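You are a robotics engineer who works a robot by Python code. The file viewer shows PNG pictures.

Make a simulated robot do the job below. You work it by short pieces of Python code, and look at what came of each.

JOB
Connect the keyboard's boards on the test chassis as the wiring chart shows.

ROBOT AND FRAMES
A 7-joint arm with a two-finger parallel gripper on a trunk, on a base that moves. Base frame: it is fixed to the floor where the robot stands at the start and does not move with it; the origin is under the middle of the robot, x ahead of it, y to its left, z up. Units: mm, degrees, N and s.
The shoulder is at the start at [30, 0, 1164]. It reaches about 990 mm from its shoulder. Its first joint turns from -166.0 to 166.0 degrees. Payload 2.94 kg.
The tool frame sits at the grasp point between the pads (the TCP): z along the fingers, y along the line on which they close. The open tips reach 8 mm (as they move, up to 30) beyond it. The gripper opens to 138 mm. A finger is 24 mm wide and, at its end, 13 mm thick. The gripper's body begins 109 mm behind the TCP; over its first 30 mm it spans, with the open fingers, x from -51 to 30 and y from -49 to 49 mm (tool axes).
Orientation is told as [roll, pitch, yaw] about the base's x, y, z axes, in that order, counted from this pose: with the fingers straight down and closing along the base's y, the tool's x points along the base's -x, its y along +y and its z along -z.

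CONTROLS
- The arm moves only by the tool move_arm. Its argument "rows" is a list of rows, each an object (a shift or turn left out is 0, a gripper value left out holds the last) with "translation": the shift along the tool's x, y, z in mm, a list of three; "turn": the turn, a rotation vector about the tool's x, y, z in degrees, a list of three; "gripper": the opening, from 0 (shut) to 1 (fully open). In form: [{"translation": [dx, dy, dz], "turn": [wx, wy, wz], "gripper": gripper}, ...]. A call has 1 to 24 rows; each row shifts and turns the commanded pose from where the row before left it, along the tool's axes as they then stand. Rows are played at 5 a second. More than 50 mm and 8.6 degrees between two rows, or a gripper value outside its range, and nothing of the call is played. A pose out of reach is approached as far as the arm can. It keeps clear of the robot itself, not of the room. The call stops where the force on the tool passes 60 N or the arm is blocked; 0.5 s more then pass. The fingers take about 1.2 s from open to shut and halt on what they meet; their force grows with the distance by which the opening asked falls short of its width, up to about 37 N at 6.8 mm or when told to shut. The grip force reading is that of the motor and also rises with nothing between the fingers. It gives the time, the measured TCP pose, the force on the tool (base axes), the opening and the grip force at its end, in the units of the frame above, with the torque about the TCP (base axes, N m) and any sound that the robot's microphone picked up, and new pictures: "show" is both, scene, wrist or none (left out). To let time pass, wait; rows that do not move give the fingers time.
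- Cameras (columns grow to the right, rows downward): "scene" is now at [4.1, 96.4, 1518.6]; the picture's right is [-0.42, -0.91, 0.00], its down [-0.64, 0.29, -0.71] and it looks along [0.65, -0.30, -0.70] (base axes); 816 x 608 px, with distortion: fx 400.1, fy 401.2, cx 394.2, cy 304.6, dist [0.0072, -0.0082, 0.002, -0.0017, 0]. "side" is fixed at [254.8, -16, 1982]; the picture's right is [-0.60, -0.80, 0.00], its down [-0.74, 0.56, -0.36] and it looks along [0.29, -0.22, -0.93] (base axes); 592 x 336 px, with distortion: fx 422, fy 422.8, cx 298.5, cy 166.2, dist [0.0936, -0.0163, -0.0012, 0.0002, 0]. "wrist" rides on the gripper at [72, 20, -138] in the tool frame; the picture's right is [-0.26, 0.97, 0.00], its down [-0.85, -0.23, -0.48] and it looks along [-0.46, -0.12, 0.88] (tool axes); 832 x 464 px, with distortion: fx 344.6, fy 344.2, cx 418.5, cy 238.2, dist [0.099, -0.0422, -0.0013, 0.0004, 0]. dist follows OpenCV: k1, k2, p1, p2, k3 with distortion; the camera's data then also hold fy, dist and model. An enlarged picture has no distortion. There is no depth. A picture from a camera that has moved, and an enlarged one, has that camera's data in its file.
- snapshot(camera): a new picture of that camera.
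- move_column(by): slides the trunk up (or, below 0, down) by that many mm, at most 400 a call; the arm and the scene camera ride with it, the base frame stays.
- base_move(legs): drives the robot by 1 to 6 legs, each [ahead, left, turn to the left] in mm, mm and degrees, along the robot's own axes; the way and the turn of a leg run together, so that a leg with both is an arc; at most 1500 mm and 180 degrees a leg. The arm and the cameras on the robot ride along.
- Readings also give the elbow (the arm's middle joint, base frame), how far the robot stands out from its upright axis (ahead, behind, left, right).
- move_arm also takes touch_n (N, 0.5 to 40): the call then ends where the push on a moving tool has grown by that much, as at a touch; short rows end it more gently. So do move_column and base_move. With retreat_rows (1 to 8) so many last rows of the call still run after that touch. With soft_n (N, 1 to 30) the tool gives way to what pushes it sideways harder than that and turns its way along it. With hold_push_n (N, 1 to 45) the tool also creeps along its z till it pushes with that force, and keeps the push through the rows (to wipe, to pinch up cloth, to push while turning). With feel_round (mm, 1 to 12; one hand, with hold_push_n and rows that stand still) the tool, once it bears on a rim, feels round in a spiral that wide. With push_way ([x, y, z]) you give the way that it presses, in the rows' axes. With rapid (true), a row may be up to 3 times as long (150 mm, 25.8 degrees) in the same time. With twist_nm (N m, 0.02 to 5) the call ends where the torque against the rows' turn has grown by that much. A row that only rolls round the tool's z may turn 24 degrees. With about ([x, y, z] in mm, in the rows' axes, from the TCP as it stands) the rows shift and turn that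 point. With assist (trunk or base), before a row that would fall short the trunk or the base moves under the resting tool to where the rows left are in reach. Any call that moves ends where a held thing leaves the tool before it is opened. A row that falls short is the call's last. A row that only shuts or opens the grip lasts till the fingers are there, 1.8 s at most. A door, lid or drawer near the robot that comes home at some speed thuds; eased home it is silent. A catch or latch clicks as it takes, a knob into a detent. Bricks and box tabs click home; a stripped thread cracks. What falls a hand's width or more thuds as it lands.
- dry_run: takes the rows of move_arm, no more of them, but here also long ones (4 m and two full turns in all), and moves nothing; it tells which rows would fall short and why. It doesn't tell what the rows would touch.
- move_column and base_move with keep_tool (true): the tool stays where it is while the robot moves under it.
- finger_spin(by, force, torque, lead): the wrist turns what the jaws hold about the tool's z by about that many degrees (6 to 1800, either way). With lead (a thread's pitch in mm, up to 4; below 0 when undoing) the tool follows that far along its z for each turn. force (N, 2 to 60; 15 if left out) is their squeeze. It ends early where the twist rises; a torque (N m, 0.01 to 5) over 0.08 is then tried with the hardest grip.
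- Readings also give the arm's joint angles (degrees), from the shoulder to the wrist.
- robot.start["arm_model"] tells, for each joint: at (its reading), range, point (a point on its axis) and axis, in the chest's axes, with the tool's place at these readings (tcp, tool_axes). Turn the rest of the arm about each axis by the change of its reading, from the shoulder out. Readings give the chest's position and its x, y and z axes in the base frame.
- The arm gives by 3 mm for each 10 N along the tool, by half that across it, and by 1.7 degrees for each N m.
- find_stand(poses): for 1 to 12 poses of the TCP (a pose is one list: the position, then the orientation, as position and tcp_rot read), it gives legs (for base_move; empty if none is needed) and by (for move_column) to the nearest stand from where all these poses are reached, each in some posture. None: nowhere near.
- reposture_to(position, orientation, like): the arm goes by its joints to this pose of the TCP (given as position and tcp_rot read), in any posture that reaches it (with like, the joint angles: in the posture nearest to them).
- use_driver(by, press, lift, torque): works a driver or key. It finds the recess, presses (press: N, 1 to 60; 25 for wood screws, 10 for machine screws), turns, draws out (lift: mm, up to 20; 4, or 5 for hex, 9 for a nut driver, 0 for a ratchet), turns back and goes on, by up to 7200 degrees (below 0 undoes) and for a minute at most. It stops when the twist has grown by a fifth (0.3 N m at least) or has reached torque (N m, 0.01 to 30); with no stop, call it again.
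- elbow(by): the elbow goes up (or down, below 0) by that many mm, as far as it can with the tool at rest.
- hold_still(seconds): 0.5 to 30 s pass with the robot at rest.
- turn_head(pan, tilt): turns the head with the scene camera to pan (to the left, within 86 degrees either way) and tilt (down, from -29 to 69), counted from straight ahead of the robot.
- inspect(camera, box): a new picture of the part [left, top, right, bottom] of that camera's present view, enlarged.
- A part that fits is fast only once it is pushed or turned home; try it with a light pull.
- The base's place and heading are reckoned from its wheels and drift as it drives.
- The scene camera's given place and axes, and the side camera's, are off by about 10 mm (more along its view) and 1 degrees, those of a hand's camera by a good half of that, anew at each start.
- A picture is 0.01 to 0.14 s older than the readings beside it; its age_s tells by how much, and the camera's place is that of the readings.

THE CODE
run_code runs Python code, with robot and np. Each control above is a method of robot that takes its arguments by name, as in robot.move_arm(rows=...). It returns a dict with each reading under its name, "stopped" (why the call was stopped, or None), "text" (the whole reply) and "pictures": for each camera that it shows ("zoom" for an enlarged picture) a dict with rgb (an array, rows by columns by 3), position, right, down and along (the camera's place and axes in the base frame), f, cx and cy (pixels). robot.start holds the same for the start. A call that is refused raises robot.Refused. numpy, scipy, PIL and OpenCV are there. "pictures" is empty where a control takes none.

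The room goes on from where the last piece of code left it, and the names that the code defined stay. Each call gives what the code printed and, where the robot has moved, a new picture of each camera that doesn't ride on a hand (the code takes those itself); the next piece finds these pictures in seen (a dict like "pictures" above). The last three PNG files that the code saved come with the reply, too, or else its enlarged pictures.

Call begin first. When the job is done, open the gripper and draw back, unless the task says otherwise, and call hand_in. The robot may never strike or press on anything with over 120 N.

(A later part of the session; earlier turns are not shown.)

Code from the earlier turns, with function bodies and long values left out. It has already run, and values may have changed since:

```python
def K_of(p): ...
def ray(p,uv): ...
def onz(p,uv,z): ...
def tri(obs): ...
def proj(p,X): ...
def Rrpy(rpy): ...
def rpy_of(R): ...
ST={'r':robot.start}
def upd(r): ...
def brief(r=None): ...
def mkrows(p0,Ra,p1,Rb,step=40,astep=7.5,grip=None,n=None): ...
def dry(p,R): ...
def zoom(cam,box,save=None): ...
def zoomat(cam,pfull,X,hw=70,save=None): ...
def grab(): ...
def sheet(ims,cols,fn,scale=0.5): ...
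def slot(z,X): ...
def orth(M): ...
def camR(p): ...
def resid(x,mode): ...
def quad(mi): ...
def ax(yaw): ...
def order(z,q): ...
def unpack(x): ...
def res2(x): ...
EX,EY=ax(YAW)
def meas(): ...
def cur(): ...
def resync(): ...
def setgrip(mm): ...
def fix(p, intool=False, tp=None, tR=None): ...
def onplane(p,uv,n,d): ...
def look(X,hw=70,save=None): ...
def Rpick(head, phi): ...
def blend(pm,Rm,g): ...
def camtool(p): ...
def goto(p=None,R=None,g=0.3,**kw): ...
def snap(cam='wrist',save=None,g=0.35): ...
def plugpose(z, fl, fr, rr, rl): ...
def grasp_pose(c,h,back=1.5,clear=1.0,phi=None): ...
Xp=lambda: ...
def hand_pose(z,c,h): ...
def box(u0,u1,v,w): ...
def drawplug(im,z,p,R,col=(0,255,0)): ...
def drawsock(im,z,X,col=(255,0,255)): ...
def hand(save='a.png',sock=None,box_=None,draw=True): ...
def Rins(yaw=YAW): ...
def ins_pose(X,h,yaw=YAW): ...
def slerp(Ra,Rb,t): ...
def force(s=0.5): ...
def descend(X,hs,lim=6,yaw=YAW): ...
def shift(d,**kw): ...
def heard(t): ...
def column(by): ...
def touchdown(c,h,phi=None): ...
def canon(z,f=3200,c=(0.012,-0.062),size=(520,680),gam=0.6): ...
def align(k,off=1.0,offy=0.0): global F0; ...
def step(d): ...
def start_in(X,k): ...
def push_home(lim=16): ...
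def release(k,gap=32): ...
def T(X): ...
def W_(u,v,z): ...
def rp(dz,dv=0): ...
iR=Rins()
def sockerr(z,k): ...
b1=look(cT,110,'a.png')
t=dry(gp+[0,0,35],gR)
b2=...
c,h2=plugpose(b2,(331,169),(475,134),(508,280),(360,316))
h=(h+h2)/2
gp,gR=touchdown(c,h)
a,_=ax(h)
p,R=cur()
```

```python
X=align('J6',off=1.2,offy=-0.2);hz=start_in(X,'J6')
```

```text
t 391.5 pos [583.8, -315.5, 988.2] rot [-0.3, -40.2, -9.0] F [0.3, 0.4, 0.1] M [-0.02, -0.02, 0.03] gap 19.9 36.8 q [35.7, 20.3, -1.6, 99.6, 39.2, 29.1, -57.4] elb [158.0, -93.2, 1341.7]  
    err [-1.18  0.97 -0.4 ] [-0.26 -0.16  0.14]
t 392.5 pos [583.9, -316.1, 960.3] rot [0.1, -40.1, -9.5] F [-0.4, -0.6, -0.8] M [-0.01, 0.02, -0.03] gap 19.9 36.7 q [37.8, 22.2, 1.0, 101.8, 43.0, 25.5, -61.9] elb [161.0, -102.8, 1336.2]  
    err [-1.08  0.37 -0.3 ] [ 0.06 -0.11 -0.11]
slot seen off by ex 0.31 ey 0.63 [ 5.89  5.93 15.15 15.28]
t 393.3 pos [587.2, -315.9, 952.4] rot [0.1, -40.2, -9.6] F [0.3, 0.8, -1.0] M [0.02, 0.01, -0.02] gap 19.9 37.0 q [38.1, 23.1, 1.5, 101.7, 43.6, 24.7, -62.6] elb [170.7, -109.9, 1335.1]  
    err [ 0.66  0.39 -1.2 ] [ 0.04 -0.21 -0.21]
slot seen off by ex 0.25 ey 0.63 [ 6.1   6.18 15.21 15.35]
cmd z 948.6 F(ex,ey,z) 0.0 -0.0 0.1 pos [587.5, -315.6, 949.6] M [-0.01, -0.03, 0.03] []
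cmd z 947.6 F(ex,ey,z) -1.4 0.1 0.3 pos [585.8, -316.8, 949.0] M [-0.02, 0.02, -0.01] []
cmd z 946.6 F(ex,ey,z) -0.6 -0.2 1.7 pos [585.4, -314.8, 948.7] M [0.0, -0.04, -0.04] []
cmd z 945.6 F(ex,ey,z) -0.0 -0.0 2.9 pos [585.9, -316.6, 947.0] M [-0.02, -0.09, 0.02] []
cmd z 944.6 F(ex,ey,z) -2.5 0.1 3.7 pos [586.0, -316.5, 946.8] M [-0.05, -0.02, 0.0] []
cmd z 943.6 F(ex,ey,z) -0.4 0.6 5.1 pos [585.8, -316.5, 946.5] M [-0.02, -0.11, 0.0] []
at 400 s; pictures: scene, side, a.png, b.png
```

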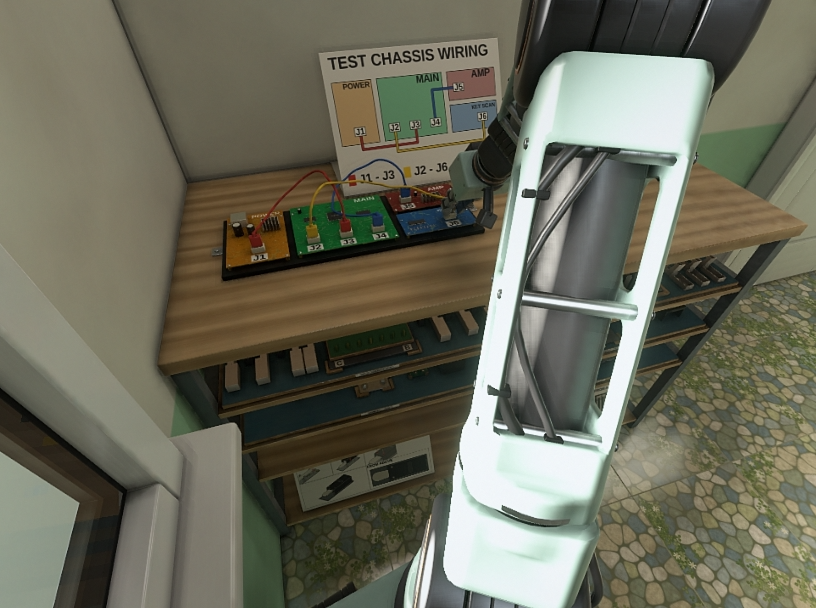

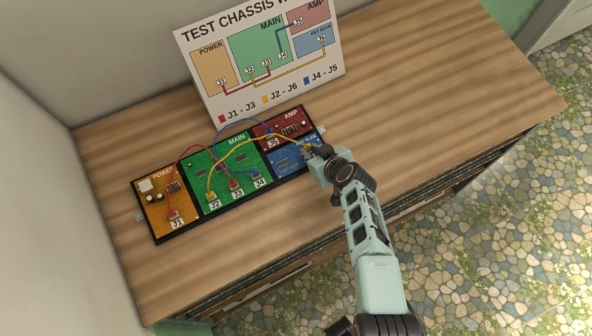

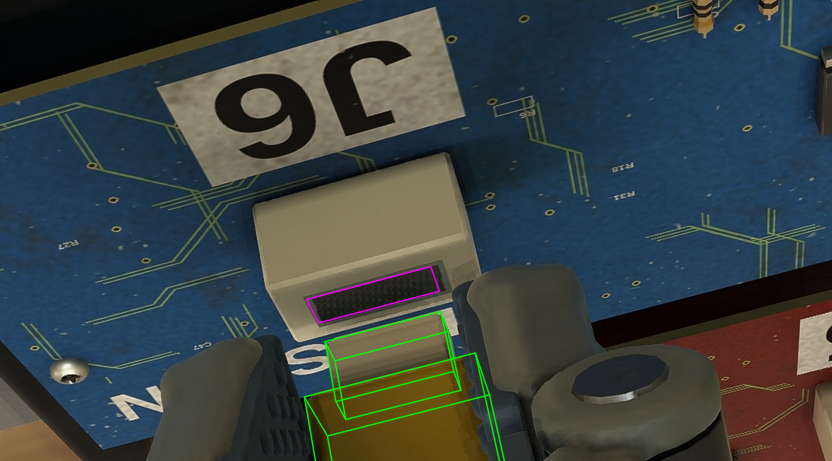

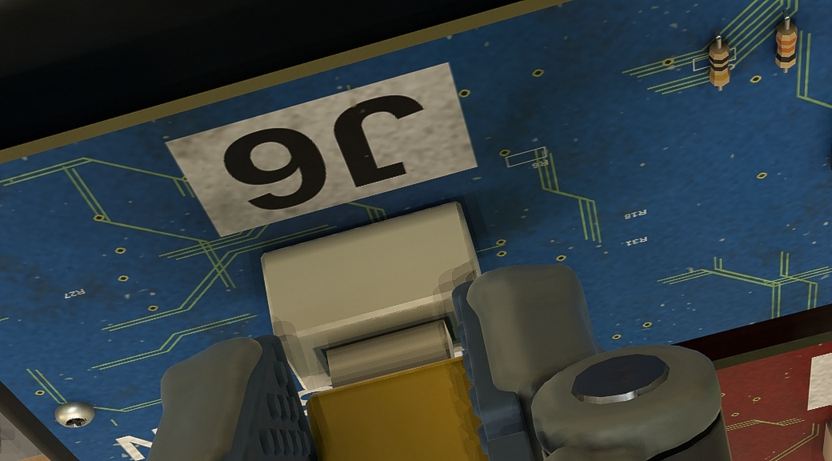

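```python
ok=push_home();print(ok)
if ok: release('J6')
```

```text
cmd z 942.3 F(ex,ey,z) -0.5 0.5 5.3 pos [585.8, -316.5, 946.5] M [-0.02, -0.1, 0.01] []
cmd z 941.0 F(ex,ey,z) -0.5 0.4 6.8 pos [586.0, -316.4, 945.6] M [0.0, -0.11, 0.0] []
cmd z 939.7 F(ex,ey,z) -1.4 -0.0 8.1 pos [586.0, -316.3, 945.2] M [-0.03, -0.14, -0.02] []
cmd z 938.4 F(ex,ey,z) -0.7 0.6 9.0 pos [585.5, -316.6, 943.7] M [-0.02, -0.18, 0.01] []
cmd z 937.1 F(ex,ey,z) -0.9 1.0 10.4 pos [585.5, -316.7, 943.2] M [0.02, -0.21, 0.01] []
cmd z 935.8 F(ex,ey,z) -0.3 0.0 7.7 pos [585.7, -316.5, 941.8] M [-0.02, -0.16, 0.04] ['heard: snap']
cmd z 934.5 F(ex,ey,z) -1.3 0.0 8.8 pos [585.8, -316.4, 940.0] M [-0.04, -0.16, 0.01] []
cmd z 933.2 F(ex,ey,z) -0.7 0.8 9.4 pos [585.8, -316.5, 939.9] M [-0.01, -0.21, 0.0] []
cmd z 931.9 F(ex,ey,z) -1.0 1.0 12.4 pos [585.7, -316.4, 939.8] M [-0.06, -0.22, 0.04] []
True
cmd z 936.9 F(ex,ey,z) 0.3 0.4 4.5 pos [585.9, -316.5, 940.0] M [-0.12, -0.18, 0.02] []
cmd z 938.4 F(ex,ey,z) 1.9 -0.6 3.0 pos [585.9, -316.5, 940.0] M [-0.13, -0.17, 0.01] []
cmd z 939.4 F(ex,ey,z) 2.4 -0.1 1.5 pos [585.9, -316.5, 940.0] M [-0.11, -0.13, -0.01] []
cmd z 940.4 F(ex,ey,z) 2.9 -0.4 0.0 pos [586.0, -316.5, 940.1] M [-0.09, -0.14, 0.01] []
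cmd z 941.4 F(ex,ey,z) 2.7 -0.6 -1.6 pos [586.0, -316.5, 940.1] M [-0.13, -0.07, -0.02] []
t 413.6 pos [585.6, -316.3, 940.3] rot [0.1, -40.1, -9.6] F [0.0, 0.3, 0.3] M [0.0, -0.02, -0.01] gap 32.0 0.1 q [39.0, 24.0, 2.7, 102.7, 44.7, 23.2, -64.3] elb [166.1, -110.4, 1330.5]  
t 415.0 pos [556.7, -310.7, 979.7] rot [0.2, -39.8, -9.6] F [0.9, -0.4, 0.7] M [-0.04, -0.02, 0.0] gap 32.0 0.1 q [38.9, 17.3, 0.6, 105.4, 41.9, 27.5, -61.5] elb [138.5, -86.7, 1349.3]  
    err [-0.31  0.84 -0.02] [0.13 0.28 0.06]
at 415 s; pictures: scene, side, a.png, b.png, w.png
```

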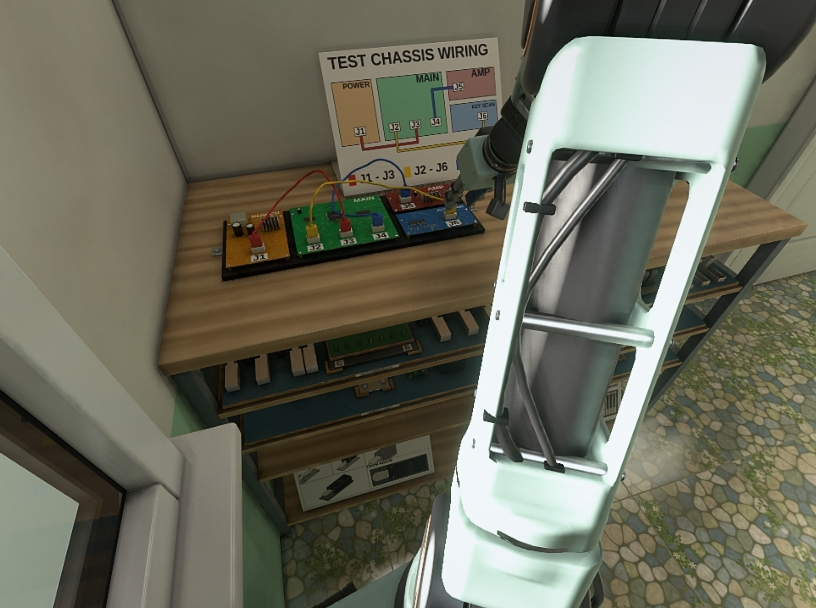

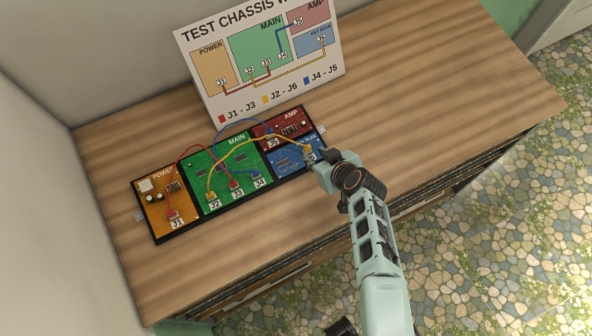

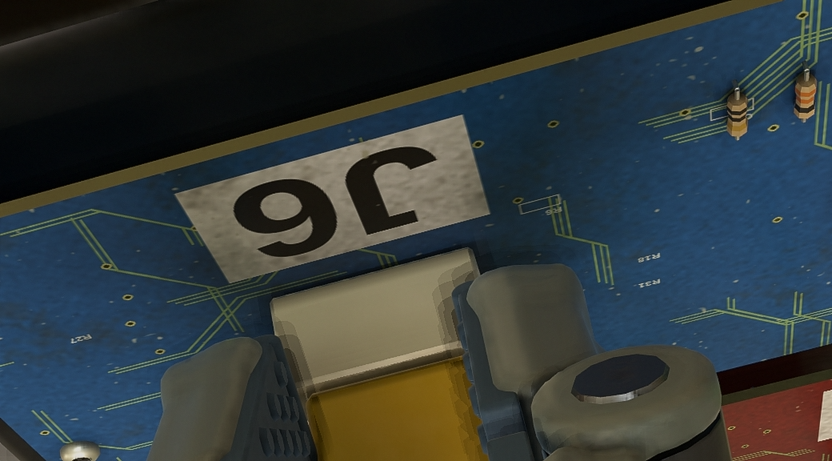

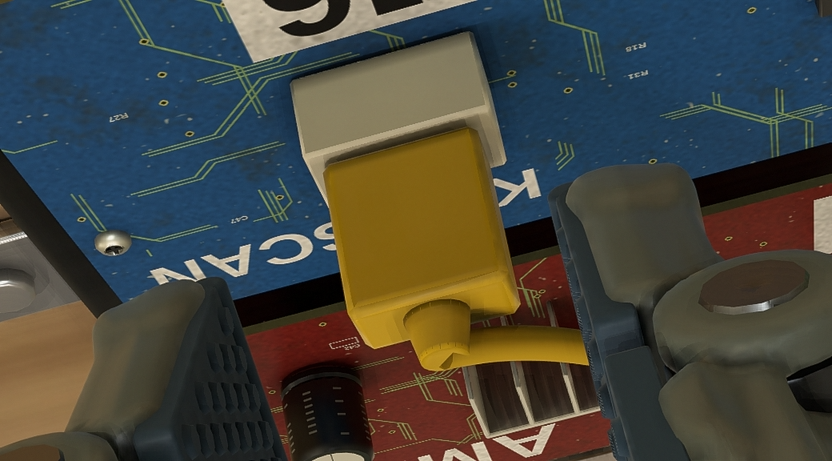

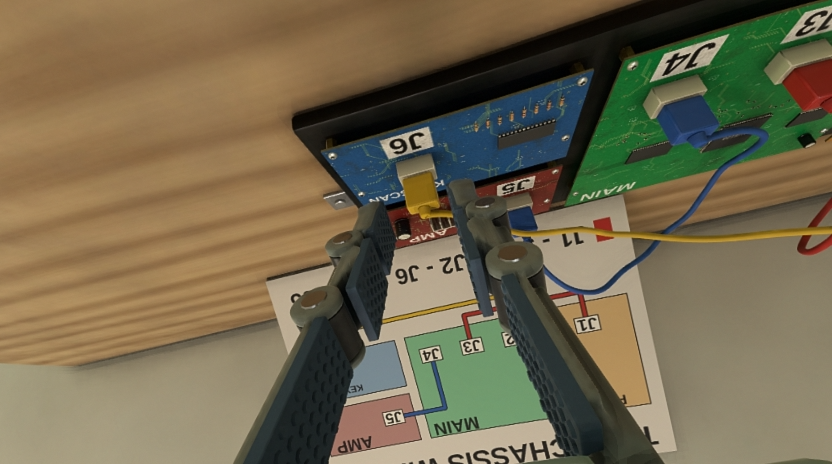

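```python
goto([480,-320,1050],[0,-25,-10])
goto([380,-380,1130],[0,0,-10],grip=1.0)
r=upd(robot.hold_still(seconds=4));print(heard(r['text']));brief(r)
zoom('scene',[215,135,490,300],'a.png')
zoom('scene',[235,195,365,270],'b.png')
zoom('scene',[355,170,480,250],'c.png');
```

```text
t 416.0 pos [479.4, -321.6, 1049.2] rot [0.1, -25.2, -10.1] F [-0.6, -0.5, 0.4] M [0.05, 0.0, 0.02] gap 32.0 0.0 q [34.1, 11.7, -9.2, 94.8, 19.0, 53.5, -41.4] elb [115.8, -64.0, 1361.8]  
    err [-0.6 -1.6 -0.8] [ 0.05 -0.21 -0.06]
t 417.4 pos [379.3, -381.3, 1130.7] rot [-0.1, 0.1, -10.0] F [0.1, 0.0, 0.3] M [0.03, 0.0, 0.01] gap 138.0 0.1 q [38.5, 23.5, -14.3, 61.1, 5.7, 96.0, -41.1] elb [164.7, -115.5, 1332.1]  
    err [-0.7 -1.3  0.7] [-0.08  0.12  0.  ]
[]
t 421.4 pos [379.7, -381.2, 1130.6] rot [-0.1, 0.1, -10.0] F [0.1, 0.0, -0.2] M [-0.02, 0.01, 0.0] gap 138.0 0.1 q [38.5, 23.6, -14.3, 61.1, 5.7, 96.0, -41.1] elb [164.7, -115.5, 1332.1]
at 421 s; pictures: scene, side, a.png, b.png, c.png
```

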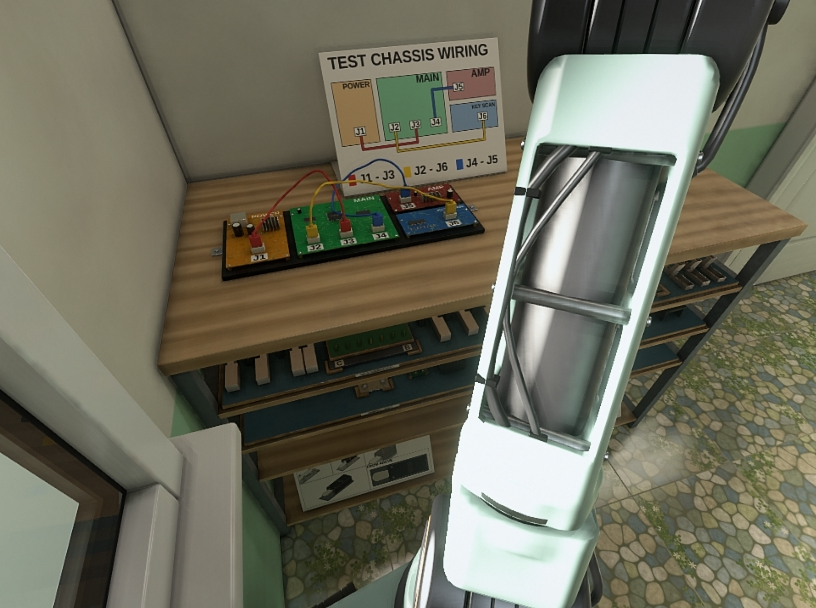

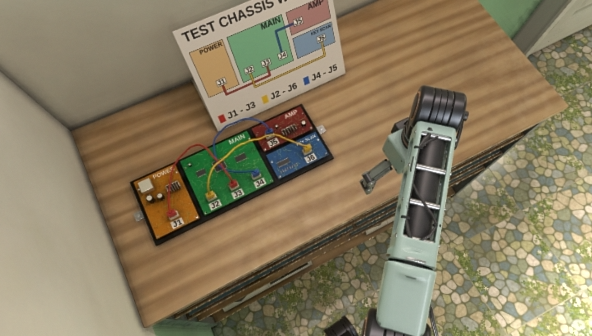

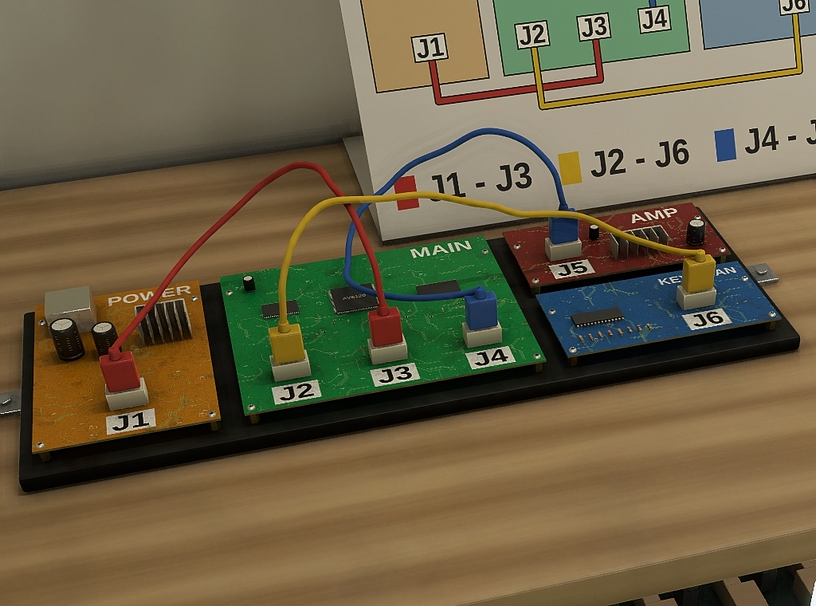

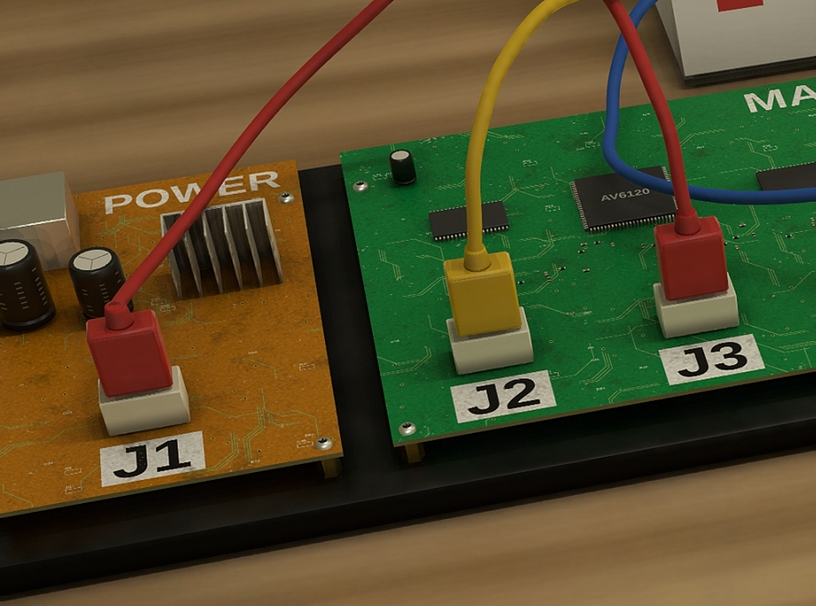

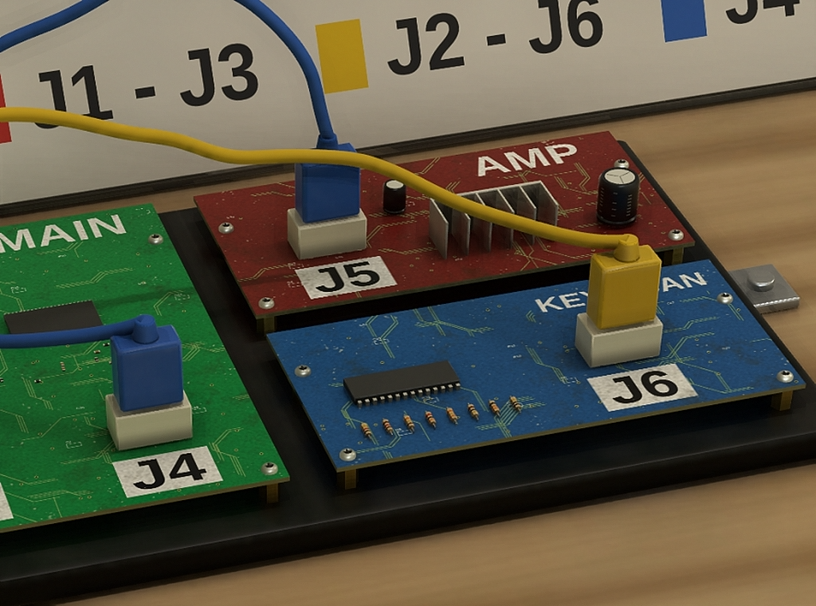

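Request:
hand_in()

```text
Handed in.
```

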